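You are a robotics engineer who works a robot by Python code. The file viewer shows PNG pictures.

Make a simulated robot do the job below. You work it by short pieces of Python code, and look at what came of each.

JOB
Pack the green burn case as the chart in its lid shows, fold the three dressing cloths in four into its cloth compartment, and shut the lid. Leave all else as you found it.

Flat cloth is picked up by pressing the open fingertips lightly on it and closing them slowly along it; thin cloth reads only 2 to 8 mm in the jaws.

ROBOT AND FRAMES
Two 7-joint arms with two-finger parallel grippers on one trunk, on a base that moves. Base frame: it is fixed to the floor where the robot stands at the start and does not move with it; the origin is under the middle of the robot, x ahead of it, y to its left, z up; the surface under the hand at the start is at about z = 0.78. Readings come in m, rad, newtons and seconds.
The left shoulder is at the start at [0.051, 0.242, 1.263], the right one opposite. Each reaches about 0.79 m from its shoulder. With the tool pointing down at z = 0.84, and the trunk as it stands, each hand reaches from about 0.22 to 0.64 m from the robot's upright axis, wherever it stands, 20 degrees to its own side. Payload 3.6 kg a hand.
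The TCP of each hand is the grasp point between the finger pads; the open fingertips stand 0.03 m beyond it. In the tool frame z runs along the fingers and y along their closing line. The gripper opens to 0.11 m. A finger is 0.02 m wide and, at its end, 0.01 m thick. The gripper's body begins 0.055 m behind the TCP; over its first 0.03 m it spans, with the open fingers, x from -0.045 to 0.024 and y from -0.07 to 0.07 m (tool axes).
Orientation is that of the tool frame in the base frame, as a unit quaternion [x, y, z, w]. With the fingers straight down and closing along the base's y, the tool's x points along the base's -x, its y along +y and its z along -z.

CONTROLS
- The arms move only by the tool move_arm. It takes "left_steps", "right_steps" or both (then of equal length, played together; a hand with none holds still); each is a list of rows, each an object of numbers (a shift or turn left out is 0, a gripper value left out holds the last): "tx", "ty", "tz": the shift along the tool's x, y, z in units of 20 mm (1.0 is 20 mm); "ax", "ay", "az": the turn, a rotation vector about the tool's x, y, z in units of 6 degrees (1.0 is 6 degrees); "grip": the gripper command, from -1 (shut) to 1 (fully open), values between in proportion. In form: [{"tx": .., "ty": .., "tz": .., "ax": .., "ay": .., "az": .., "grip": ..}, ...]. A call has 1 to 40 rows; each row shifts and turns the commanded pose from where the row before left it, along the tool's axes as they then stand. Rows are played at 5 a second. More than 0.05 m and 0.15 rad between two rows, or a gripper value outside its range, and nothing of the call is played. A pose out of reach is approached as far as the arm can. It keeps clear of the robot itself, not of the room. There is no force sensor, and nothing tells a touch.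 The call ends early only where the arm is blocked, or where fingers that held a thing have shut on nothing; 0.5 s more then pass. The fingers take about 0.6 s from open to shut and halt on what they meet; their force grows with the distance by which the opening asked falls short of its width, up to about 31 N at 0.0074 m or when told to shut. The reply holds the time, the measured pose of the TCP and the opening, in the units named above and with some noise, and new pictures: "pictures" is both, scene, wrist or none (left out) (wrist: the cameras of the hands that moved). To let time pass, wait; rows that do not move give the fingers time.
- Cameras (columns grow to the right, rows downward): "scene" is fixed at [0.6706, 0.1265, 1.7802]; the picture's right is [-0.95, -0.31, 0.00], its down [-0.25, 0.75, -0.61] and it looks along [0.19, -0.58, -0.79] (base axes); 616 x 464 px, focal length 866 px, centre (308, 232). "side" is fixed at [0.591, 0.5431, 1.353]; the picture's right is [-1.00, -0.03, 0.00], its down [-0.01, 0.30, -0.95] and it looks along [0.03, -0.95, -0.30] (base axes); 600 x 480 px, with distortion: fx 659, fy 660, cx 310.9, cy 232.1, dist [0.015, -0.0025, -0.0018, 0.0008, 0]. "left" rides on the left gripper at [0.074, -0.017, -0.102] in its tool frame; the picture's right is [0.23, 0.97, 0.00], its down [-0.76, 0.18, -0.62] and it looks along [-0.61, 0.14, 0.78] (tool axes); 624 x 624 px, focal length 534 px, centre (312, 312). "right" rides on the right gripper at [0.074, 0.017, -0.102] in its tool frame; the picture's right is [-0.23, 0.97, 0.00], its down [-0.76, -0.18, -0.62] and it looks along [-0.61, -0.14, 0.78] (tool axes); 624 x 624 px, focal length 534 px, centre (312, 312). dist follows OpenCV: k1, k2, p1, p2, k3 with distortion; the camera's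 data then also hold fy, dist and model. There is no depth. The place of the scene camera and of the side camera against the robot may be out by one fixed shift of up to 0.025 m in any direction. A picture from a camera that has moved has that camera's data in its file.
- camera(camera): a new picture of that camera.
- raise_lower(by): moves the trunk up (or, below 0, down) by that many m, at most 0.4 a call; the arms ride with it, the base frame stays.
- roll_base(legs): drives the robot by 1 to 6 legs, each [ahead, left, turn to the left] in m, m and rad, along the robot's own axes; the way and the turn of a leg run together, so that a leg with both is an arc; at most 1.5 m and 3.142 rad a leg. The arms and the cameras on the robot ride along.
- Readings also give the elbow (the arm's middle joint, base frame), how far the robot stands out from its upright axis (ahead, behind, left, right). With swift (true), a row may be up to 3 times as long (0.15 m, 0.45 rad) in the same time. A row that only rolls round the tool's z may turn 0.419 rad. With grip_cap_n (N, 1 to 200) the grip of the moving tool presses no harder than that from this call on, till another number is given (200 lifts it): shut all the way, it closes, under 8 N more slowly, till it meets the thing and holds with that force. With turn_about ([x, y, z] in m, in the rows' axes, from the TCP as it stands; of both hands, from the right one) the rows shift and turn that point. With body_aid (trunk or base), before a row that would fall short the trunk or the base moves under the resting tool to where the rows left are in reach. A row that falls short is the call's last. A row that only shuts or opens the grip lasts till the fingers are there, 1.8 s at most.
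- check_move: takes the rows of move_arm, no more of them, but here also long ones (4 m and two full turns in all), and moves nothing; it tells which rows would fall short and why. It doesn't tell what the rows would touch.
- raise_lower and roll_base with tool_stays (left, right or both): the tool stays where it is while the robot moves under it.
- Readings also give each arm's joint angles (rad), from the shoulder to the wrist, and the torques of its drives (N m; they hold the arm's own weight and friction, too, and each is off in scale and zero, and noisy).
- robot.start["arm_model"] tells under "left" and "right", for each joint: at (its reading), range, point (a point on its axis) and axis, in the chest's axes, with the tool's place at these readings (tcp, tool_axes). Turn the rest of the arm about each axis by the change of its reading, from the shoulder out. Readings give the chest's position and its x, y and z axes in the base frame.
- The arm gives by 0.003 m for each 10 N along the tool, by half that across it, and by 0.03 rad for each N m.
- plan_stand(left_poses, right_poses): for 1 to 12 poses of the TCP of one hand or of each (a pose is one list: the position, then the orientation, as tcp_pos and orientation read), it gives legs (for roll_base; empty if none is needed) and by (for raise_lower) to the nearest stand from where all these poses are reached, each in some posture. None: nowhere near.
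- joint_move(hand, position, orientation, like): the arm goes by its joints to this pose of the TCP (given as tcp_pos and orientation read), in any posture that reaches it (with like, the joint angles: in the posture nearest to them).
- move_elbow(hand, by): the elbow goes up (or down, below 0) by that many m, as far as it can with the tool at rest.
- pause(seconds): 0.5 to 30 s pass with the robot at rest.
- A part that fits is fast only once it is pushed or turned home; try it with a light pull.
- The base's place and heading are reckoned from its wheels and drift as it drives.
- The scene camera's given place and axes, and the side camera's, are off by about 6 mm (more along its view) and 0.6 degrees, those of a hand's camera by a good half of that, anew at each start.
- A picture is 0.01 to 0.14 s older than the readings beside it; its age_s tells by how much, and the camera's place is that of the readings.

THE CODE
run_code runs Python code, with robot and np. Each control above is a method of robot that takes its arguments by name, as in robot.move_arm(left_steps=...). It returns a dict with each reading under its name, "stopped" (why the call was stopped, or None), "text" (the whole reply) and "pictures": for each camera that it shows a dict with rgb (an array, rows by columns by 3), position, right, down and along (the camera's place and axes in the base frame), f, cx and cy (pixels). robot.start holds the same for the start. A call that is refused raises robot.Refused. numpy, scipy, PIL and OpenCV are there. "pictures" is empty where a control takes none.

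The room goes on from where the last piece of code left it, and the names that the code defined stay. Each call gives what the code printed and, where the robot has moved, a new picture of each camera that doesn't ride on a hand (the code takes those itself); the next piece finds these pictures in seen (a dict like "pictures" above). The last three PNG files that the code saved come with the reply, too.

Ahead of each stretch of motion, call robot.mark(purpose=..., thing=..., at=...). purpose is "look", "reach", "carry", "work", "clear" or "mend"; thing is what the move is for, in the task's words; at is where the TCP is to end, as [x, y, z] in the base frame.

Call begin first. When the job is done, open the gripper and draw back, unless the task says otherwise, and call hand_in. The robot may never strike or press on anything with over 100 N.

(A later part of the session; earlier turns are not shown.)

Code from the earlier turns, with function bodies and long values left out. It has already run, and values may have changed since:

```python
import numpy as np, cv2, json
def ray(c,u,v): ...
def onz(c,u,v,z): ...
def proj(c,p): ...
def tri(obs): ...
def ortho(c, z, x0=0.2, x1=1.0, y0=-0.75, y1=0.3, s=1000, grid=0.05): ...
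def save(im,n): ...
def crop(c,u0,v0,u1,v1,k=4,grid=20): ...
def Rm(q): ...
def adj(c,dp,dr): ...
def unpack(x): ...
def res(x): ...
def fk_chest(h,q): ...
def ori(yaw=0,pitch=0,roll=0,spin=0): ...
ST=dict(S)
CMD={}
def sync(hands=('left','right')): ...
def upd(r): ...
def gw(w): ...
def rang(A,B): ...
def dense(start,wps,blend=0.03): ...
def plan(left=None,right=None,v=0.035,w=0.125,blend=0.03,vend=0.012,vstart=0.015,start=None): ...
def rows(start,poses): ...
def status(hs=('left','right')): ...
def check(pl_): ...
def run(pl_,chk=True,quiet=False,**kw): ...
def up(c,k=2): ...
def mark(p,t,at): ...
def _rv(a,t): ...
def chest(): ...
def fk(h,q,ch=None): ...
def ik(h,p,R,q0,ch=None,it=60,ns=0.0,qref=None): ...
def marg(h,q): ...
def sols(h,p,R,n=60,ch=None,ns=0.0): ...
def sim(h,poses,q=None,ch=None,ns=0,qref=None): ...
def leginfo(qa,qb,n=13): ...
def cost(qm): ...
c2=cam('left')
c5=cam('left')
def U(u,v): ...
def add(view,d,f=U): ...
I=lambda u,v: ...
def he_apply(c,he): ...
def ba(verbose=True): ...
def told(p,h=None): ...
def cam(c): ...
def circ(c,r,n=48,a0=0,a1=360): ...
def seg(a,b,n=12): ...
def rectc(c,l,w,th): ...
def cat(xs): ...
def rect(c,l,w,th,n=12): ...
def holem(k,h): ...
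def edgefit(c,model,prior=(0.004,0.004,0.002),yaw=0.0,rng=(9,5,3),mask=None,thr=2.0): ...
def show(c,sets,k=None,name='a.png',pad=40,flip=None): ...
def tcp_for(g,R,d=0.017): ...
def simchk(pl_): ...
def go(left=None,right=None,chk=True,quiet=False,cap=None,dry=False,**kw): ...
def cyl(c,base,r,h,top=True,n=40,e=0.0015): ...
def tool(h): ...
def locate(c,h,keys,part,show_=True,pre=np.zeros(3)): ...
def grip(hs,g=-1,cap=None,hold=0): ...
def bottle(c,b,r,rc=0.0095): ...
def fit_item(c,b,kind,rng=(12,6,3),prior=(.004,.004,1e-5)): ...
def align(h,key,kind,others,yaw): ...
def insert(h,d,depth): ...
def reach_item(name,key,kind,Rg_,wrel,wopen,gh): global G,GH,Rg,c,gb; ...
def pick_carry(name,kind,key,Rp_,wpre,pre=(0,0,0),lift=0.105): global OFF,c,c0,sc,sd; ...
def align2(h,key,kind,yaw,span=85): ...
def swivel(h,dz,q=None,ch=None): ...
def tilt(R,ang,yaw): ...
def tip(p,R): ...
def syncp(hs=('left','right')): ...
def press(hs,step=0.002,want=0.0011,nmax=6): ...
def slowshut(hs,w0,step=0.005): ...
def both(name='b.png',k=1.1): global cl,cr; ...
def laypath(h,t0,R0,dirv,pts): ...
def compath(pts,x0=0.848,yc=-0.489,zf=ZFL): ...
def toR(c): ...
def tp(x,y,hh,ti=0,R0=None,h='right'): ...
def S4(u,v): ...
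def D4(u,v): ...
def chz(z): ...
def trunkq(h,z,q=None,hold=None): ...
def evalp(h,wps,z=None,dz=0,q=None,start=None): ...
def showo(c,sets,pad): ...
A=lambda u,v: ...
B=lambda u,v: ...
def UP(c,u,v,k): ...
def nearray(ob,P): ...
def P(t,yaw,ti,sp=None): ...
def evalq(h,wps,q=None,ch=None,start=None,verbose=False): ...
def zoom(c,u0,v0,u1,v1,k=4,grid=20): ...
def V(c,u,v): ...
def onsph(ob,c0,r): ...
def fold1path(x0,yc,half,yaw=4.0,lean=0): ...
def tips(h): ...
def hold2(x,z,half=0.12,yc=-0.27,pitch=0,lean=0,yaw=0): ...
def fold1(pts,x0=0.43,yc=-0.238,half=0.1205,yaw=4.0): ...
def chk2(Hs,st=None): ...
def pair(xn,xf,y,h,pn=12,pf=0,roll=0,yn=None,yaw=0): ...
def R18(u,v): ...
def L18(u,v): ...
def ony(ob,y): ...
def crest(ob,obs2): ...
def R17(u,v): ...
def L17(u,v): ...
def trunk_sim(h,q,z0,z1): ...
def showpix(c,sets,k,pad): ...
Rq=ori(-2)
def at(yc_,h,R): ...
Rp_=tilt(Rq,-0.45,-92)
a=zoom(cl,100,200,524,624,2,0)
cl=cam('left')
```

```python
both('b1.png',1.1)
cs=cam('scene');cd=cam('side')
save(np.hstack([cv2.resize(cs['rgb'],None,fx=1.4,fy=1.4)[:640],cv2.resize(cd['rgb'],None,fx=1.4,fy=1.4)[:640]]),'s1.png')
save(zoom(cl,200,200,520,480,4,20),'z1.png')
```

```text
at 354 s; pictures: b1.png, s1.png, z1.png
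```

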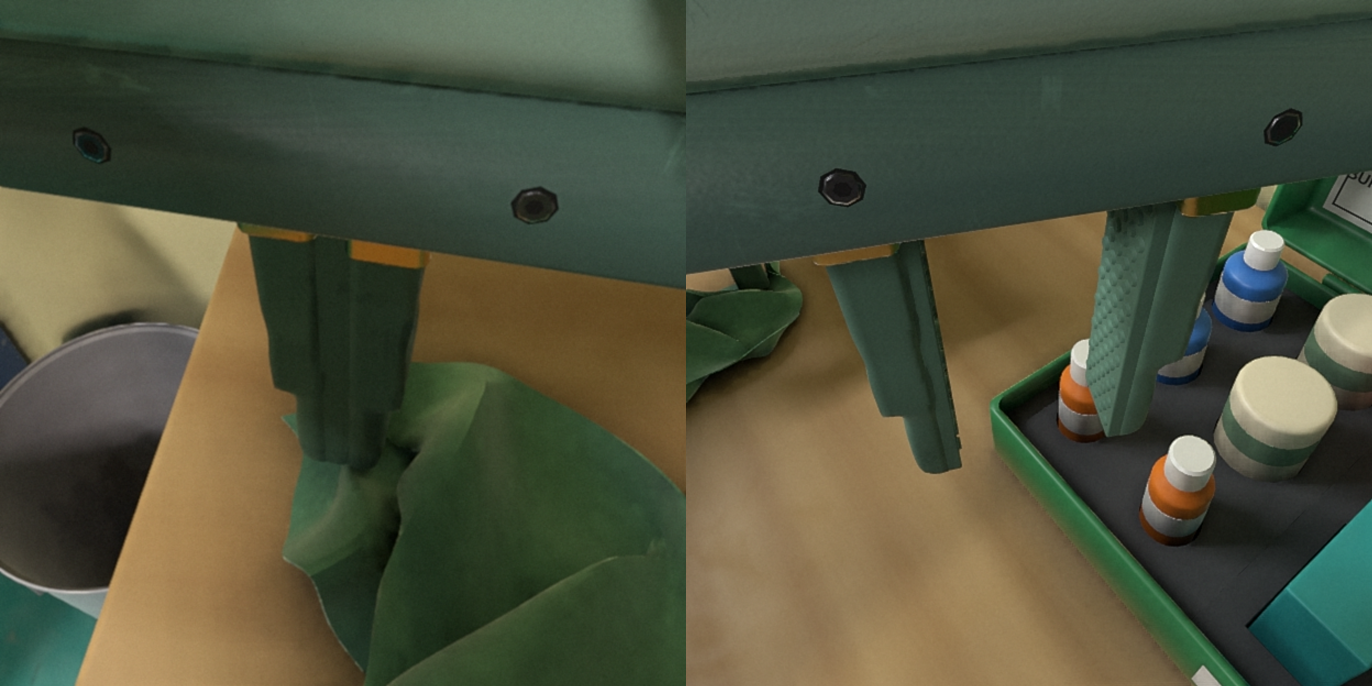

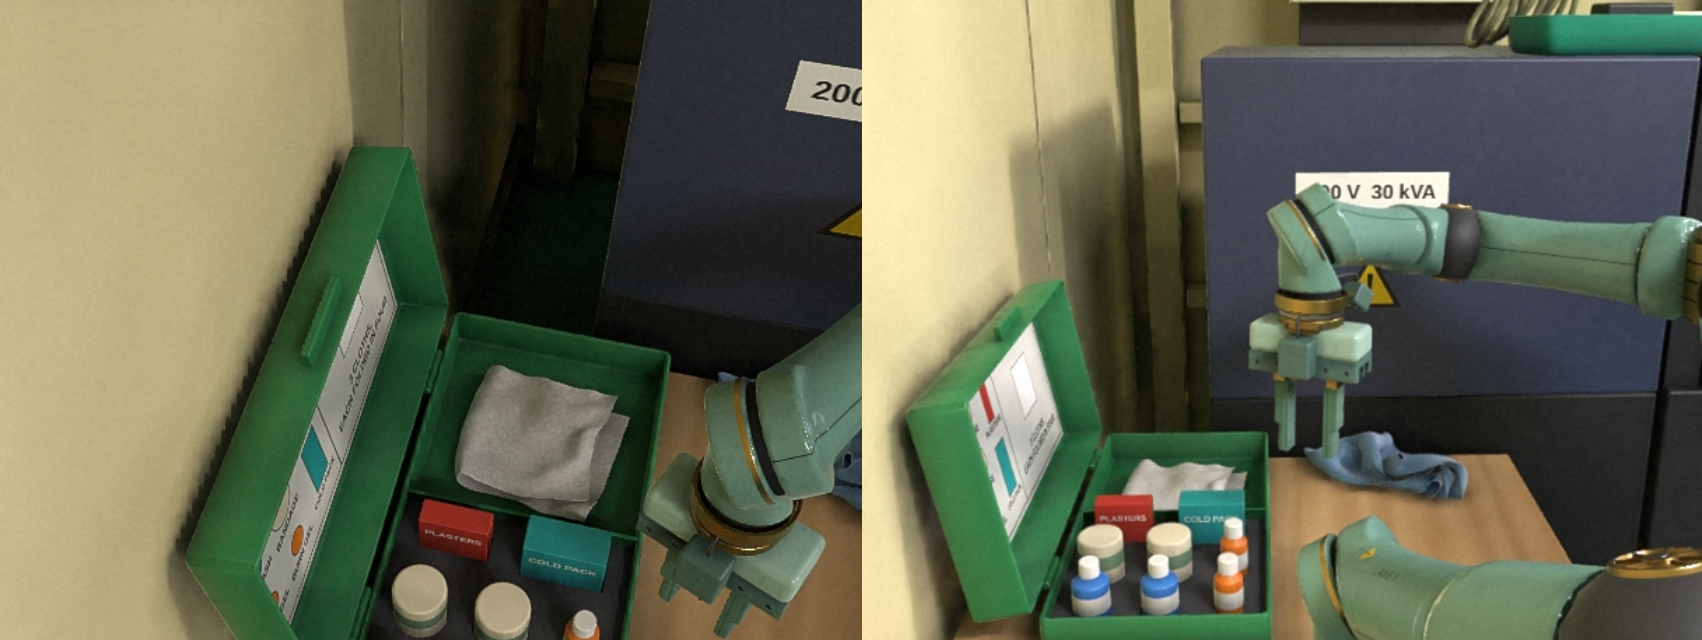

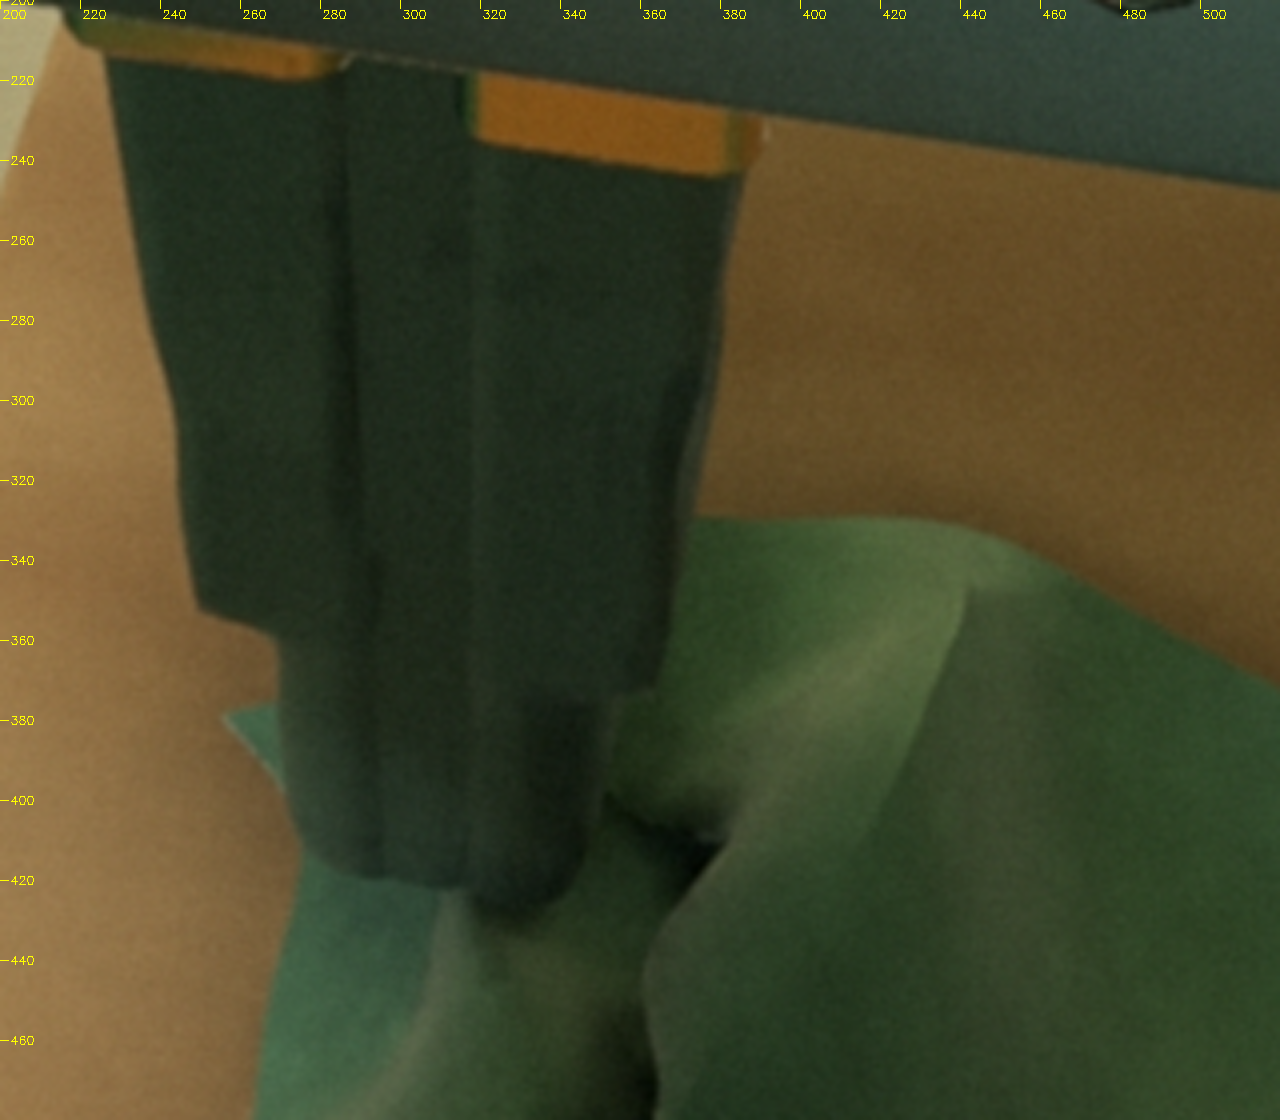

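```python
p,R=CMD['left'][0].copy(),CMD['left'][1]
mark('carry','green dressing cloth',p+np.array([-0.005,-0.012,0.055]))
go(left=[(p+np.array([-0.005,-0.012,0.055]),R,-1)],v=0.06)
both('b2.png',1.1)
status()
```

```text
sim left n 4 err 0.0001 elbow ymin 0.268 zmin 1.13 wrist ymin 0.019 margin [0.99 0.93 0.54 0.66 0.81 1.43 1.35] q [ 1.97  0.53 -2.    1.85  2.05 -1.44  1.65]
left tcp [0.5685, 0.0211, 0.8666] err [ 0.5  0.3 -0.5] rot 0.3 w 0.0 elbow [0.461, 0.2679, 1.161] q [1.993, 0.531, -2.021, 1.854, 2.059, -1.415, 1.639]
t 355.8 chest [0.1622, -0.1084, 1.1198] [0.9767, -0.0017, -0.2146] base [0.0853, -0.108, -0.004] out [0.59, 0.33, 0.45, 0.48]
left tcp [0.5685, 0.0211, 0.8666] err [ 0.5  0.3 -0.5] rot 0.3 w 0.0 elbow [0.461, 0.2679, 1.161] q [1.993, 0.531, -2.021, 1.854, 2.059, -1.415, 1.639]
right tcp [0.6098, -0.2818, 0.979] err [ 0.3 -0.3 -1. ] rot 0.6 w 0.0357 elbow [0.4429, -0.5221, 1.1089] q [1.731, 0.668, -1.328, 1.731, 2.327, -2.155, 0.593]
t 355.8 chest [0.1622, -0.1084, 1.1198] [0.9767, -0.0017, -0.2146] base [0.0853, -0.108, -0.004] out [0.59, 0.33, 0.45, 0.48]
at 356 s; pictures: scene, side, b2.png
```

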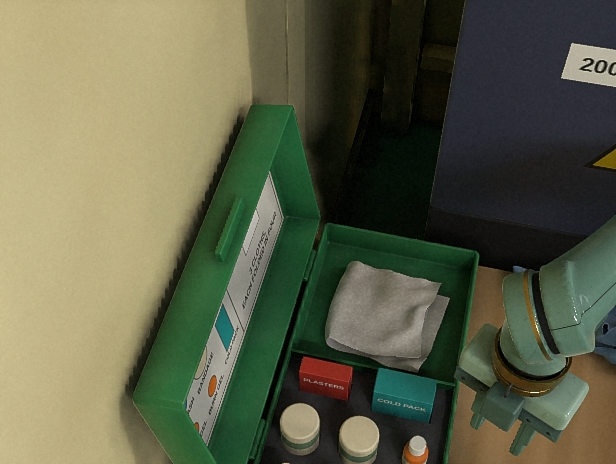

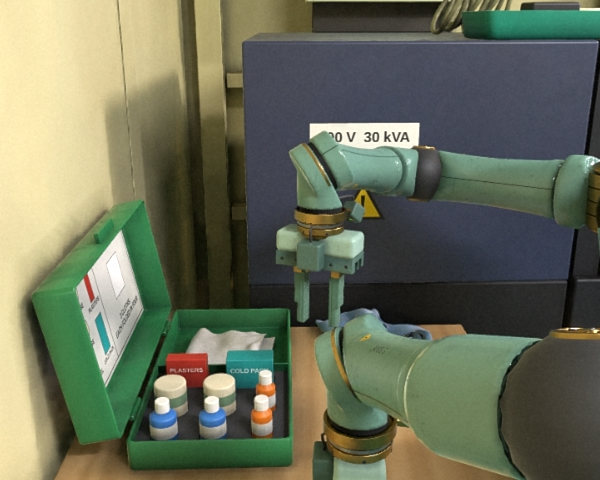

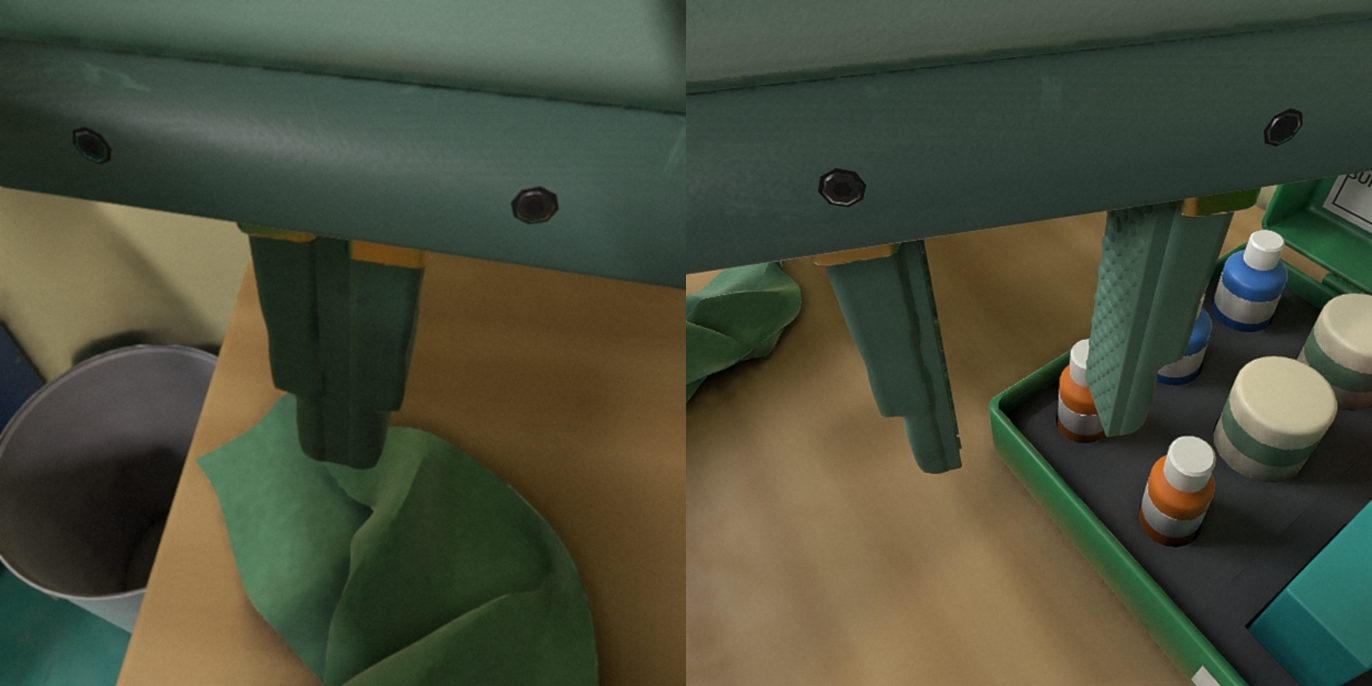

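```python
c_g0=cl
for z in (0.784,0.79,0.80,0.81,0.82):
    print(z,onz(*V(cl,179,417),z).round(4))
for u,v in ((228,240),(180,400),(110,610)):
    print('edge',onz(*V(cl,u,v),0.784).round(4))
save(zoom(cl,120,300,520,624,3,20),'z2.png')
save(ortho(cl,0.79,0.40,0.68,-0.12,0.14,3500,0.02),'o2.png')
```

```text
0.784 [0.5776 0.0757 0.784 ]
0.79 [0.5749 0.0734 0.79  ]
0.8 [0.5704 0.0696 0.8   ]
0.81 [0.5659 0.0658 0.81  ]
0.82 [0.5614 0.062  0.82  ]
edge [0.6739 0.0851 0.784 ]
edge [0.5847 0.0778 0.784 ]
edge [0.5117 0.074  0.784 ]
at 356 s; pictures: z2.png, o2.png
```

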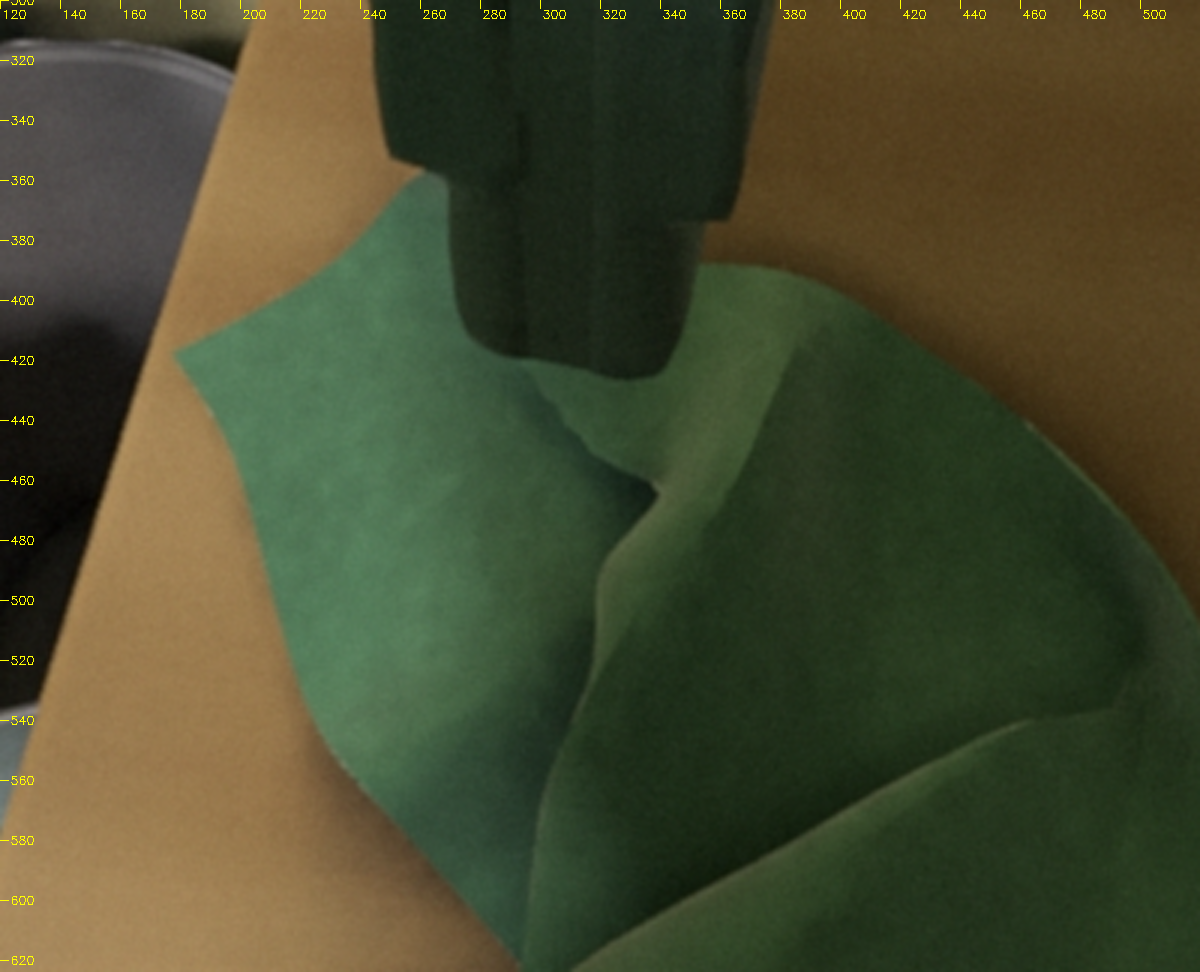

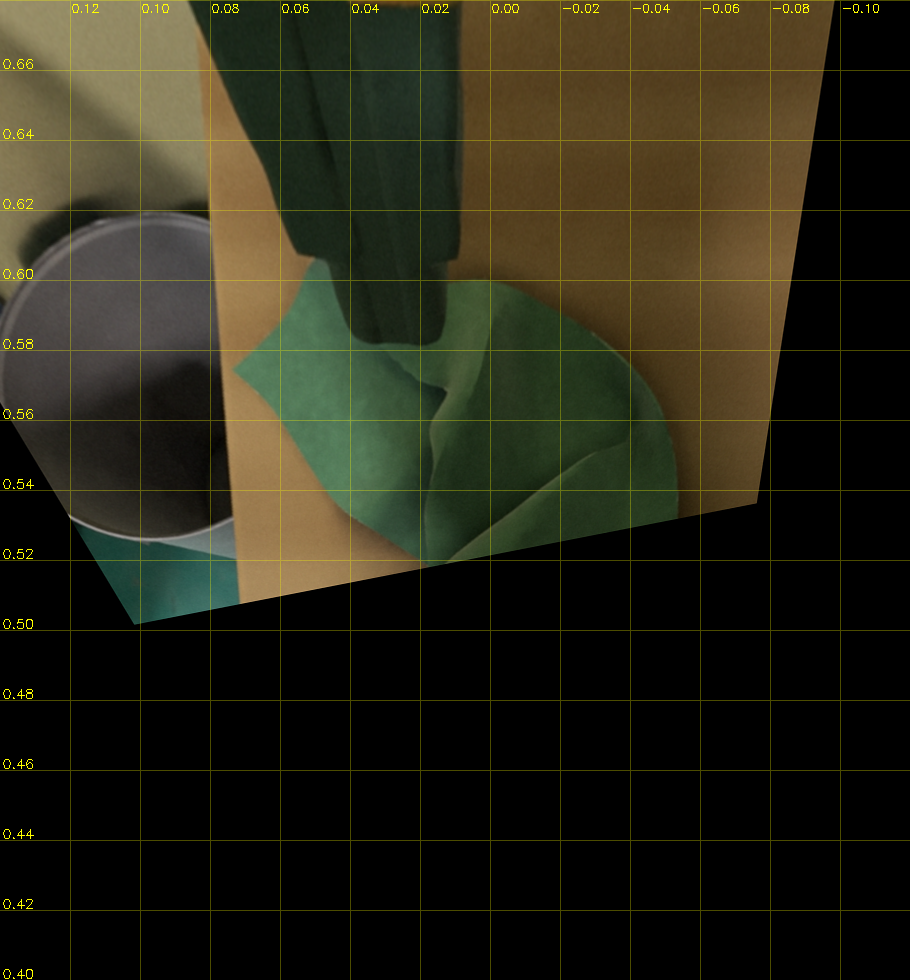

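```python
names=[k for k,v in globals().items() if isinstance(v,dict) and 'rgb' in v and v['rgb'].shape[0]==624]
rows=[]
for k in names:
    c=globals()[k]
    uv=proj(c,np.array([[0.55,0.30,0.7]]))[0]
    dep=(np.array([0.55,0.30,0.7])-np.array(c['position']))@np.array(c['along'])
    ok=dep>0 and 0<uv[0]<624 and 0<uv[1]<460
    if ok: rows.append(k)
    print(k,np.round(c['position'],2),np.round(c['along'],2),ok)
print(rows)
ims=[up(robot.start['pictures']['left'],0.8)]+[up(globals()[k],0.8) for k in rows[:5]]
while len(ims)%3: ims.append(ims[0]*0)
save(np.vstack([np.hstack(ims[i:i+3]) for i in range(0,len(ims),3)]),'old1.png')
```

```text
c1 [ 0.25 -0.04  1.2 ] [ 0.22  0.14 -0.96] False
c2 [0.41 0.17 1.33] [ 0.75  0.02 -0.67] False
c3 [ 0.38 -0.17  1.31] [ 0.69 -0.02 -0.72] False
c4 [ 0.38 -0.17  1.09] [ 0.69 -0.02 -0.72] False
c5 [0.41 0.17 1.11] [ 0.75  0.02 -0.66] True
c6 [ 0.46 -0.28  1.09] [ 0.69 -0.02 -0.72] False
c7 [0.49 0.06 1.11] [ 0.75  0.02 -0.66] False
c_ [ 0.62 -0.35  0.95] [ 0.74 -0.09 -0.67] False
cl [0.49 0.01 0.97] [ 0.61  0.13 -0.78] False
c0 [ 0.68 -0.03  0.93] [ 0.84 -0.12 -0.53] False
cr [ 0.57 -0.35  1.07] [ 0.36  0.56 -0.75] True
cr0 [ 0.55 -0.44  1.24] [ 0.1   0.62 -0.78] True
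clA [0.49 0.11 1.09] [ 0.27 -0.69 -0.67] False
c_g0 [0.49 0.01 0.97] [ 0.61  0.13 -0.78] False
['c5', 'cr', 'cr0']
at 356 s; pictures: old1.png
```

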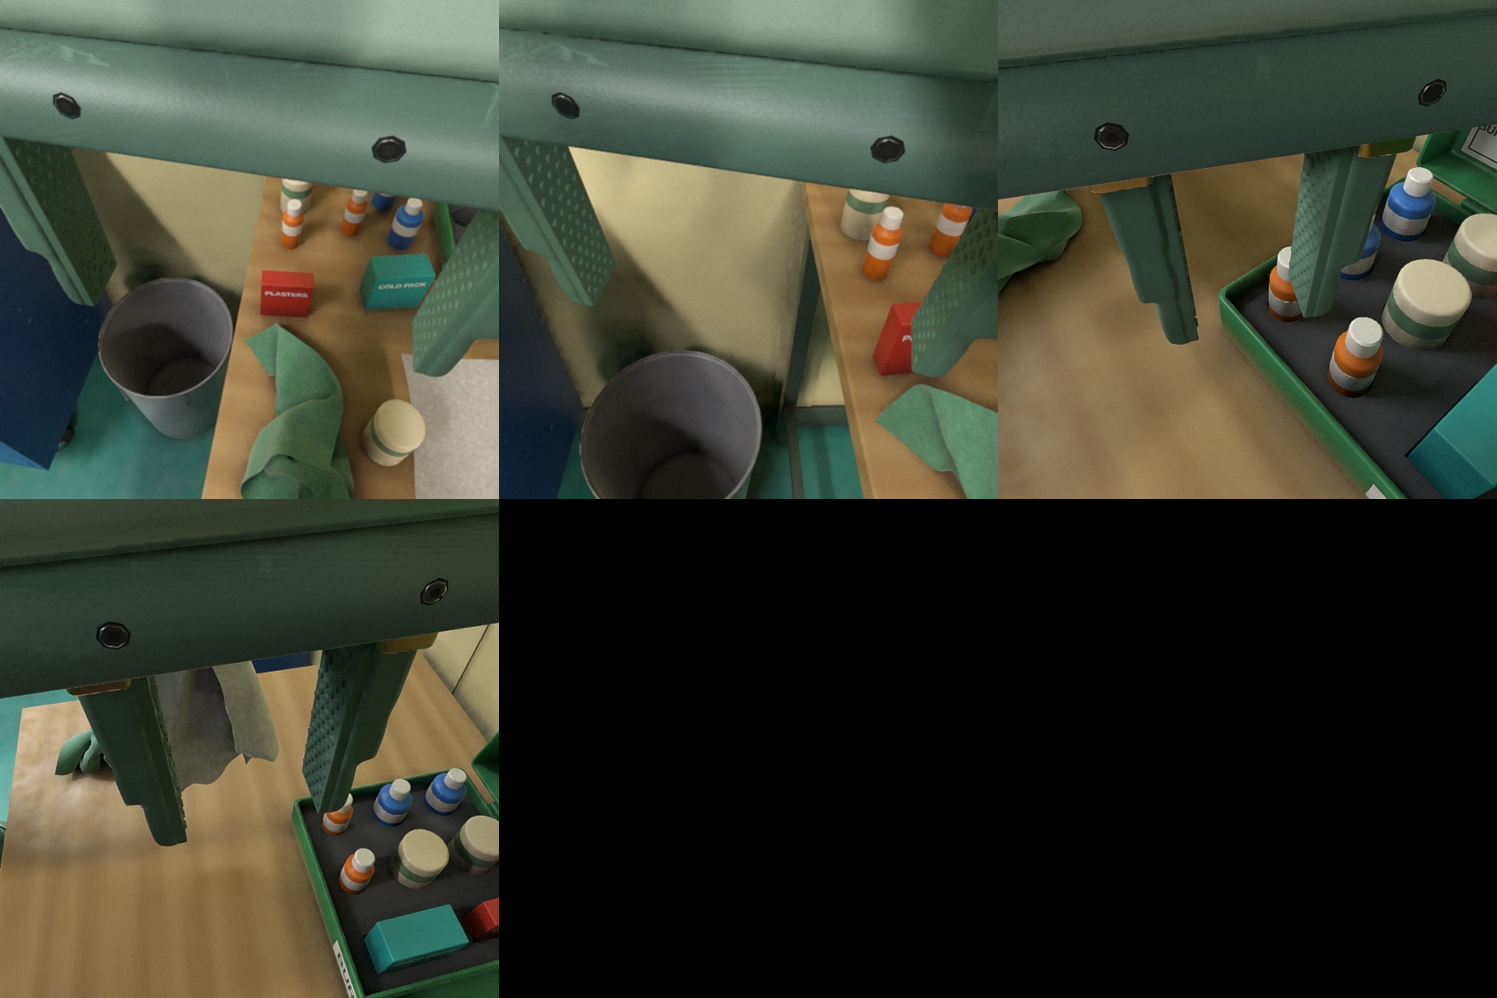

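```python
s0=robot.start['pictures']['left']
print(np.round(s0['position'],3),np.round(s0['along'],2))
for z in (0.0,0.1,0.15):
    print(z,onz(*V(s0,48/0.8,468/0.8),z).round(3),onz(*V(s0,95/0.8,330/0.8),z).round(3),onz(*V(c5,81/0.8,400/0.8),z).round(3),onz(*V(c5,56/0.8,497/0.8),z).round(3))
for n,c in (('c2',c2),('c5',c5)): print(n,np.round(c['position'],3))
save(np.hstack([up(c2,1),up(c5,1)]),'old2.png')
```

```text
[0.339 0.004 1.271] [ 0.61  0.14 -0.78]
0.0 [0.471 0.588 0.   ] [0.883 0.654 0.   ] [0.99  0.628 0.   ] [0.747 0.601 0.   ]
0.1 [0.46  0.542 0.1  ] [0.84  0.603 0.1  ] [0.937 0.586 0.1  ] [0.716 0.562 0.1  ]
0.15 [0.455 0.519 0.15 ] [0.818 0.577 0.15 ] [0.911 0.566 0.15 ] [0.701 0.543 0.15 ]
c2 [0.407 0.169 1.329]
c5 [0.407 0.169 1.109]
at 356 s; pictures: old2.png
```

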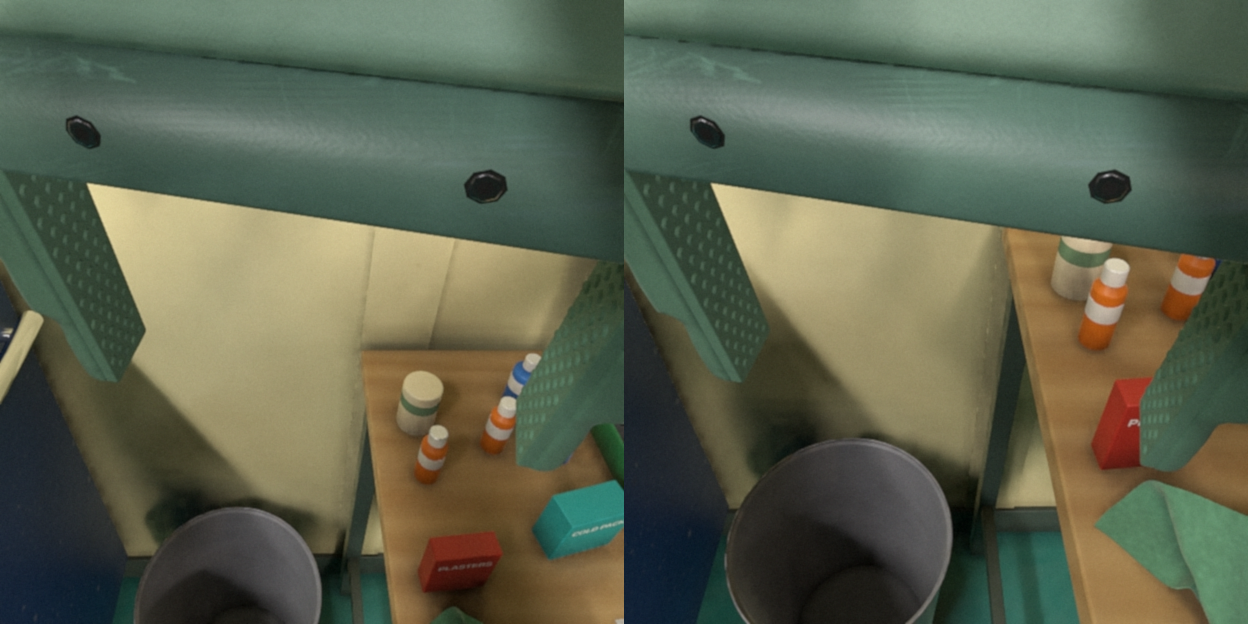

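```python
def edgepose(pt,ti,w,which='upper',yaw=-90+3):
    R=tilt(ori(yaw+90),ti,yaw)
    t=np.array(pt,float)+(R[:,1]*w/2 if which=='upper' else 0)
    return (tip(t,R),R,gw(w))
zt=0.815-0.03   # told height of left tips at contact
w=0.07
wp=[edgepose([0.572,0.034,zt+0.035],35,w),edgepose([0.572,0.038,zt+0.004],48,w)]
for a in wp: print(a[0].round(4),'lower tip',(a[0]+0.03*a[1][:,2]+a[1][:,1]*w/2).round(4))
wp2=wp+[edgepose([0.570,0.070,zt],52,w),edgepose([0.572,0.081,zt+0.002],66,0.035,'mid'),(*P([0.56,0.04,0.90],-75,40,-20),-1),(*P([0.54,-0.08,1.05],-60,25),-1)]
q=evalq('left',wp2)
pl_=plan(left=wp,v=0.025)
for p,R,g in pl_['left']:
    ww=(g+1)/2*0.11
    t=p+0.03*R[:,2];print((t-R[:,1]*ww/2).round(3),(t+R[:,1]*ww/2).round(3))
o=sim('left',plan(left=wp2)['left'],None,None)
print(np.array([x[2][3] for x in o]).max(0),np.array([x[2][5] for x in o]).max(0))
print(check(plan(left=wp2)))
```

```text
[0.5696 0.0798 0.8245] lower tip [0.569  0.0913 0.7798]
[0.5696 0.0837 0.7831] lower tip [0.5695 0.0848 0.737 ]
left err 0.0002 elbow min [0.322 0.282 1.001] end [0.442 0.282 1.207] wrist ymin 0.001 marg [0.85 0.99 0.58 0.36 0.02 1.33 1.44] q [ 2.11  0.59 -1.48  2.04  2.2  -1.53  0.9 ]
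[0.568 0.022 0.831] [0.568 0.034 0.83 ]
[0.569 0.023 0.825] [0.569 0.047 0.82 ]
[0.569 0.025 0.822] [0.569 0.06  0.81 ]
[0.57  0.028 0.82 ] [0.569 0.073 0.799]
[0.571 0.03  0.819] [0.569 0.083 0.786]
[0.572 0.033 0.813] [0.569 0.089 0.77 ]
[0.572 0.037 0.798] [0.569 0.087 0.749]
[0.572 0.038 0.789] [0.57  0.085 0.737]
[0.4481 0.405  1.2065] [0.5679 0.2813 1.2494]
Traceback (most recent call last):
  File "code167", line 17, in <module>
    print(check(plan(left=wp2)))
          ~~~~~^^^^^^^^^^^^^^^^
  File "code8", line 63, in check
    return robot.check_move(**{h+'_steps':rows(CMD[h],(ps[k-1::k]+ps[-1:])[:40] if k>1 else ps) for h,ps in pl_.items()})['text']
                                          ~~~~^^^^^^^^^^^^^^^^^^^^^^^^^^^^^^^^^^^^^^^^^^^^^^^^^
TypeError: 'list' object is not callable
at 356 s; pictures: none, as the robot has not moved
```

```python
import linecache,re
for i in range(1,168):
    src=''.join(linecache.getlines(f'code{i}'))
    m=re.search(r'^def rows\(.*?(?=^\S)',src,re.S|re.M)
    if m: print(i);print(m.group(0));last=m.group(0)
exec(last)
print(check(plan(left=wp2)))
print([k for k in ('names','ims','ok','dep','uv','s0','w','wp','q','o','t','a','c','k','n') if callable(globals().get(k))])
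```

```text
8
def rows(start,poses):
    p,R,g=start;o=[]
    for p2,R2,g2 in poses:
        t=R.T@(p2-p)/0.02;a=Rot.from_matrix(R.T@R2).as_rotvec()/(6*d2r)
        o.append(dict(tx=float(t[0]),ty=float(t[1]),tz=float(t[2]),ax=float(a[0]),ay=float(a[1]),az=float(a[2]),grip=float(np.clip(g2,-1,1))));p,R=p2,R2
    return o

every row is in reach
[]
at 356 s; pictures: scene, side
```

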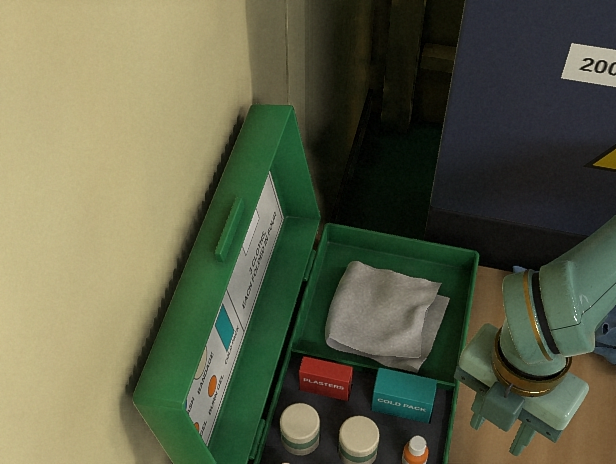

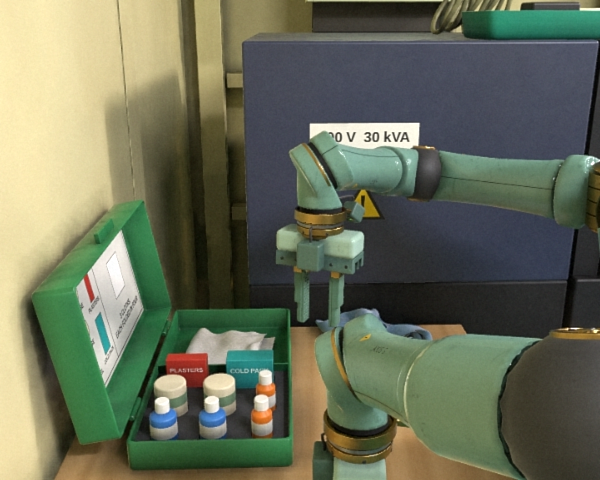

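```python
w=0.085
wp=[edgepose([0.570,0.032,zt+0.045],22,w),edgepose([0.572,0.039,zt+0.005],42,w)]
pl_=plan(left=wp,v=0.02,blend=0.015)
for p,R,g in pl_['left']:
    ww=(g+1)/2*0.11
    t=p+0.03*R[:,2];print((t-R[:,1]*ww/2).round(3),(t+R[:,1]*ww/2).round(3))
mark('mend','green dressing cloth',wp[-1][0])
go(left=wp,v=0.02,blend=0.015,vend=0.008)
cl=cam('left');cr=cam('right');save(np.hstack([up(cl,1.4),up(cr,1.4)]),'b3.png')
```

```text
[0.568 0.023 0.832] [0.568 0.042 0.831]
[0.568 0.025 0.829] [0.568 0.068 0.821]
[0.569 0.029 0.829] [0.567 0.093 0.808]
[0.57  0.032 0.825] [0.566 0.109 0.79 ]
[0.571 0.034 0.812] [0.567 0.107 0.769]
[0.572 0.037 0.799] [0.568 0.104 0.747]
[0.572 0.039 0.79 ] [0.569 0.102 0.733]
 sim left n 7 err 0.0001 elbow ymin 0.295 zmin 1.047 wrist ymin 0.05 margin [1.01 1.03 0.57 0.6  0.6  1.51 1.42] q [ 1.44  1.01 -1.73  1.73  2.27 -0.83  0.59]
left tcp [0.5698, 0.0907, 0.7833] err [ 0.5  0.1 -0.6] rot 0.3 w 0.0847 elbow [0.3571, 0.3831, 1.045] q [1.426, 1.016, -1.71, 1.726, 2.262, -0.843, 0.6]
t 357.8 chest [0.1621, -0.1083, 1.1198] [0.9767, -0.0017, -0.2144] base [0.0853, -0.108, -0.004] out [0.59, 0.33, 0.56, 0.48]
at 358 s; pictures: scene, side, b3.png
```

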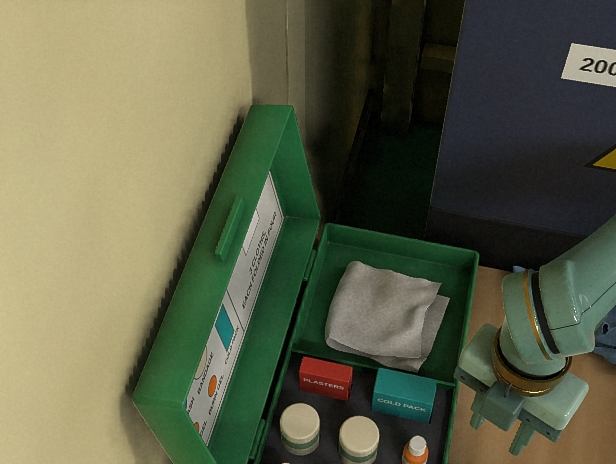

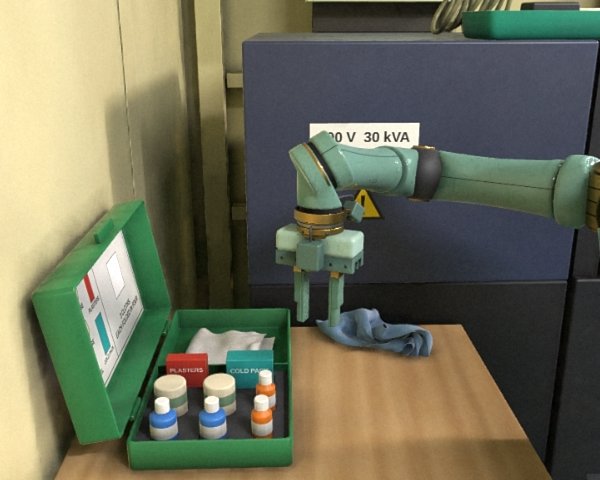

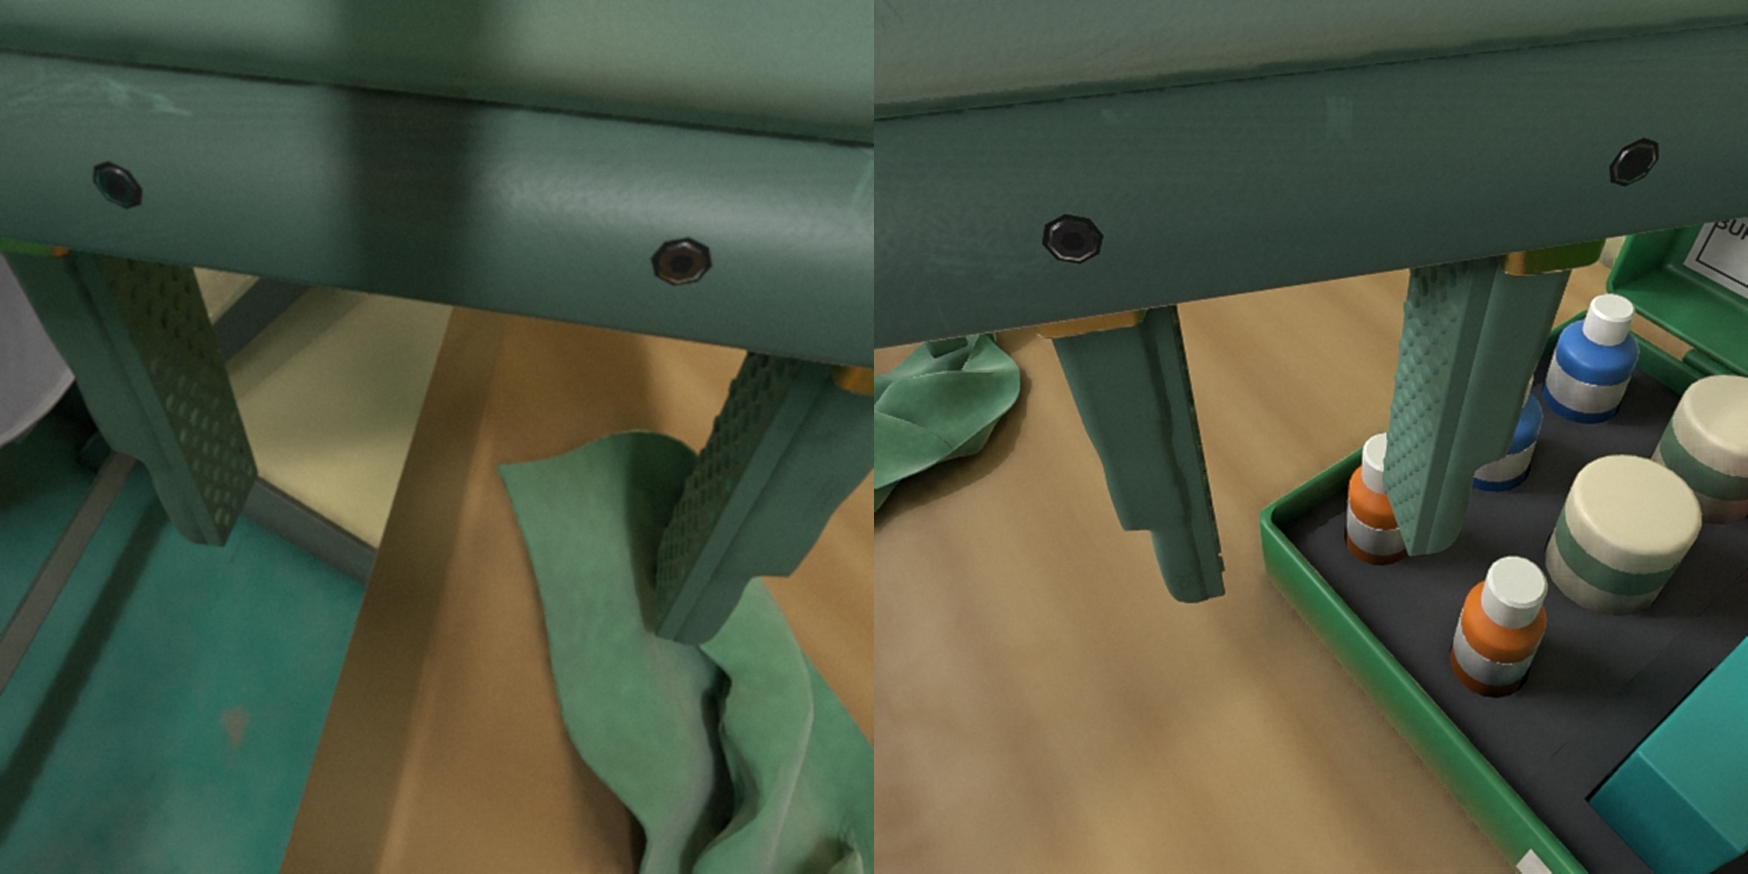

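```python
print(tri([V(c_g0,179,417),V(cl,499/1.4,465/1.4)]))
for u,v in ((505,320),(430,650),(385,860)): print('edge',onz(*V(cl,u/1.4,v/1.4),0.785).round(4))
print(onz(*V(cl,499/1.4,465/1.4),0.787).round(4))
mark('work','green dressing cloth',CMD['left'][0]+np.array([0,0.032,-0.005]))
press(['left'],step=0.0025,want=0.0008,nmax=6)
status(['left'])
cl=cam('left');save(up(cl,1.4),'b4.png')
```

```text
(array([0.5792, 0.0768, 0.7816]), [0.0005, 0.0005])
edge [0.609  0.0877 0.785 ]
edge [0.5386 0.0822 0.785 ]
edge [0.5113 0.0796 0.785 ]
[0.5746 0.0808 0.787 ]
  z {'left': (0.7833, np.float64(-0.6), 16.06)}
  z {'left': (0.7802, np.float64(-1.2), 17.09)}
  z {'left': (0.7783, np.float64(-0.6), 15.46)}
  z {'left': (0.7778, np.float64(1.4), 14.77)}
left tcp [0.5699, 0.0904, 0.7778] err [ 0.6 -0.2  1.4] rot 0.4 w 0.0855 elbow [0.3579, 0.3811, 1.0419] q [1.407, 1.007, -1.703, 1.71, 2.265, -0.836, 0.579]
t 359.2 chest [0.1617, -0.1084, 1.1199] [0.9769, -0.0017, -0.2139] base [0.0853, -0.108, -0.004] out [0.59, 0.33, 0.56, 0.48]
at 359 s; pictures: scene, side, b4.png
```

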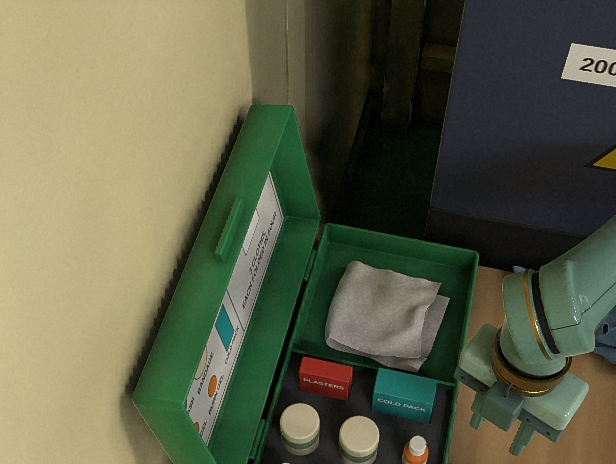

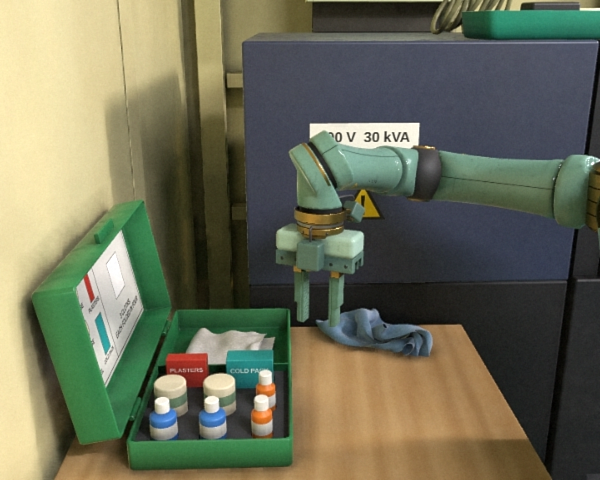

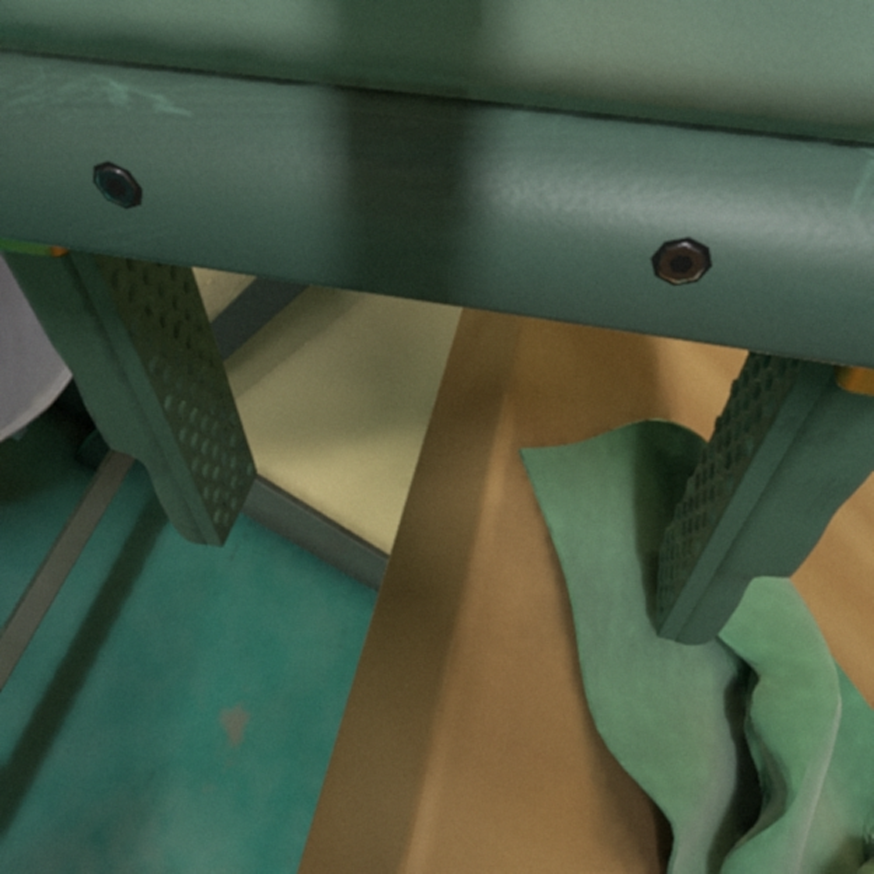

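```python
p,R,g=CMD['left']
go(left=[(p+np.array([-0.002,0.034,0]),R,g)],v=0.012,vstart=0.008,vend=0.008)
cl=cam('left');save(up(cl,1.4),'b5.png')
```

```text
sim left n 4 err 0.0001 elbow ymin 0.384 zmin 1.042 wrist ymin 0.225 margin [1.57 1.42 0.87 0.81 0.52 1.96 2.44] q [ 1.38  1.07 -1.68  1.68  2.34 -0.9   0.49]
left tcp [0.5679, 0.1237, 0.7774] err [ 0.6 -0.9  1. ] rot 0.7 w 0.0855 elbow [0.341, 0.3931, 1.043] q [1.374, 1.07, -1.663, 1.679, 2.349, -0.902, 0.483]
t 360.5 chest [0.1618, -0.1086, 1.1199] [0.9768, -0.0017, -0.2141] base [0.0853, -0.108, -0.004] out [0.59, 0.33, 0.57, 0.48]
at 360 s; pictures: scene, side, b5.png
```

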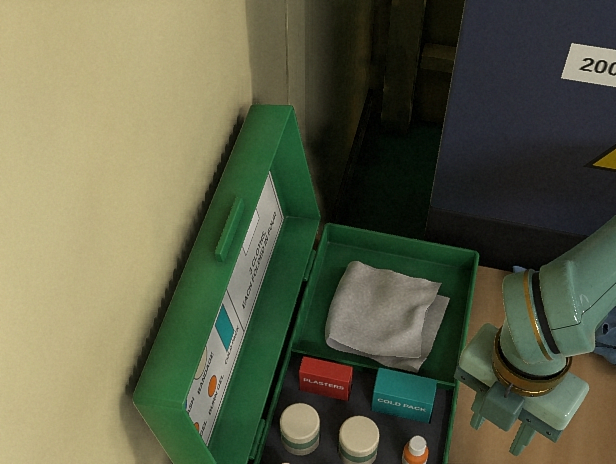

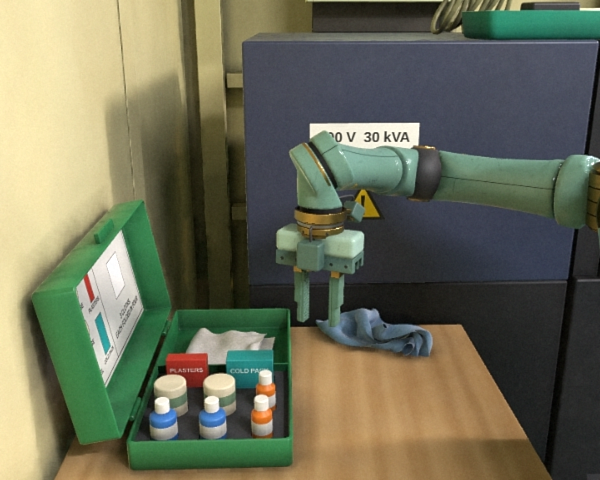

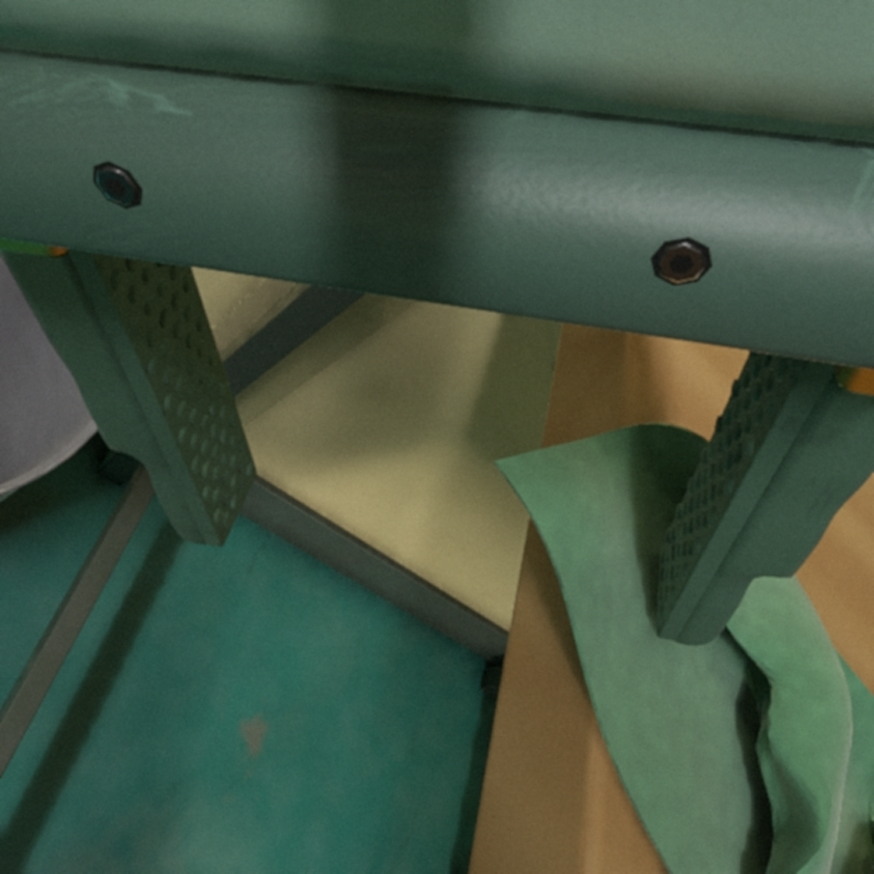

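```python
for z in (0.785,0.78,0.775): print(z,onz(*V(cl,496/1.4,461/1.4),z).round(4))
print('edge',onz(*V(cl,625/1.4,360/1.4),0.783).round(4),onz(*V(cl,588/1.4,800/1.4),0.783).round(4))
wp=[edgepose([0.571,0.074,0.795],49,0.07),edgepose([0.573,0.0865,0.787],60,0.036,'mid')]
pl_=plan(left=wp,v=0.012,blend=0.01,w=0.08)
for p,R,g in pl_['left']:
    ww=(g+1)/2*0.11
    t=p+0.03*R[:,2];print((t-R[:,1]*ww/2).round(3),(t+R[:,1]*ww/2).round(3))
mark('reach','green dressing cloth',wp[-1][0])
go(left=wp,v=0.012,blend=0.01,w=0.08)
cl=cam('left');save(up(cl,1.4),'b6.png')
```

```text
0.785 [0.5695 0.1175 0.785 ]
0.78 [0.5744 0.1138 0.78  ]
0.775 [0.5794 0.1101 0.775 ]
edge [0.6231 0.0887 0.783 ] [0.5288 0.0816 0.783 ]
[0.571 0.074 0.791] [0.568 0.126 0.736]
[0.571 0.075 0.797] [0.569 0.115 0.747]
[0.572 0.077 0.8  ] [0.571 0.105 0.759]
[0.573 0.078 0.803] [0.573 0.095 0.771]
 sim left n 4 err 0.0 elbow ymin 0.393 zmin 1.022 wrist ymin 0.259 margin [1.63 1.47 0.94 0.85 0.1  1.87 2.6 ] q [ 1.2   1.07 -1.49  1.59  2.76 -0.99  0.15]
left tcp [0.5719, 0.1128, 0.8011] err [ 0.3  0.4 -0.9] rot 0.4 w 0.0357 elbow [0.325, 0.392, 1.0148] q [1.143, 1.066, -1.407, 1.581, 2.723, -1.012, 0.187]
t 361.7 chest [0.1616, -0.1081, 1.1206] [0.977, -0.0018, -0.2133] base [0.0853, -0.108, -0.004] out [0.59, 0.33, 0.57, 0.48]
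at 362 s; pictures: scene, side, b6.png
```

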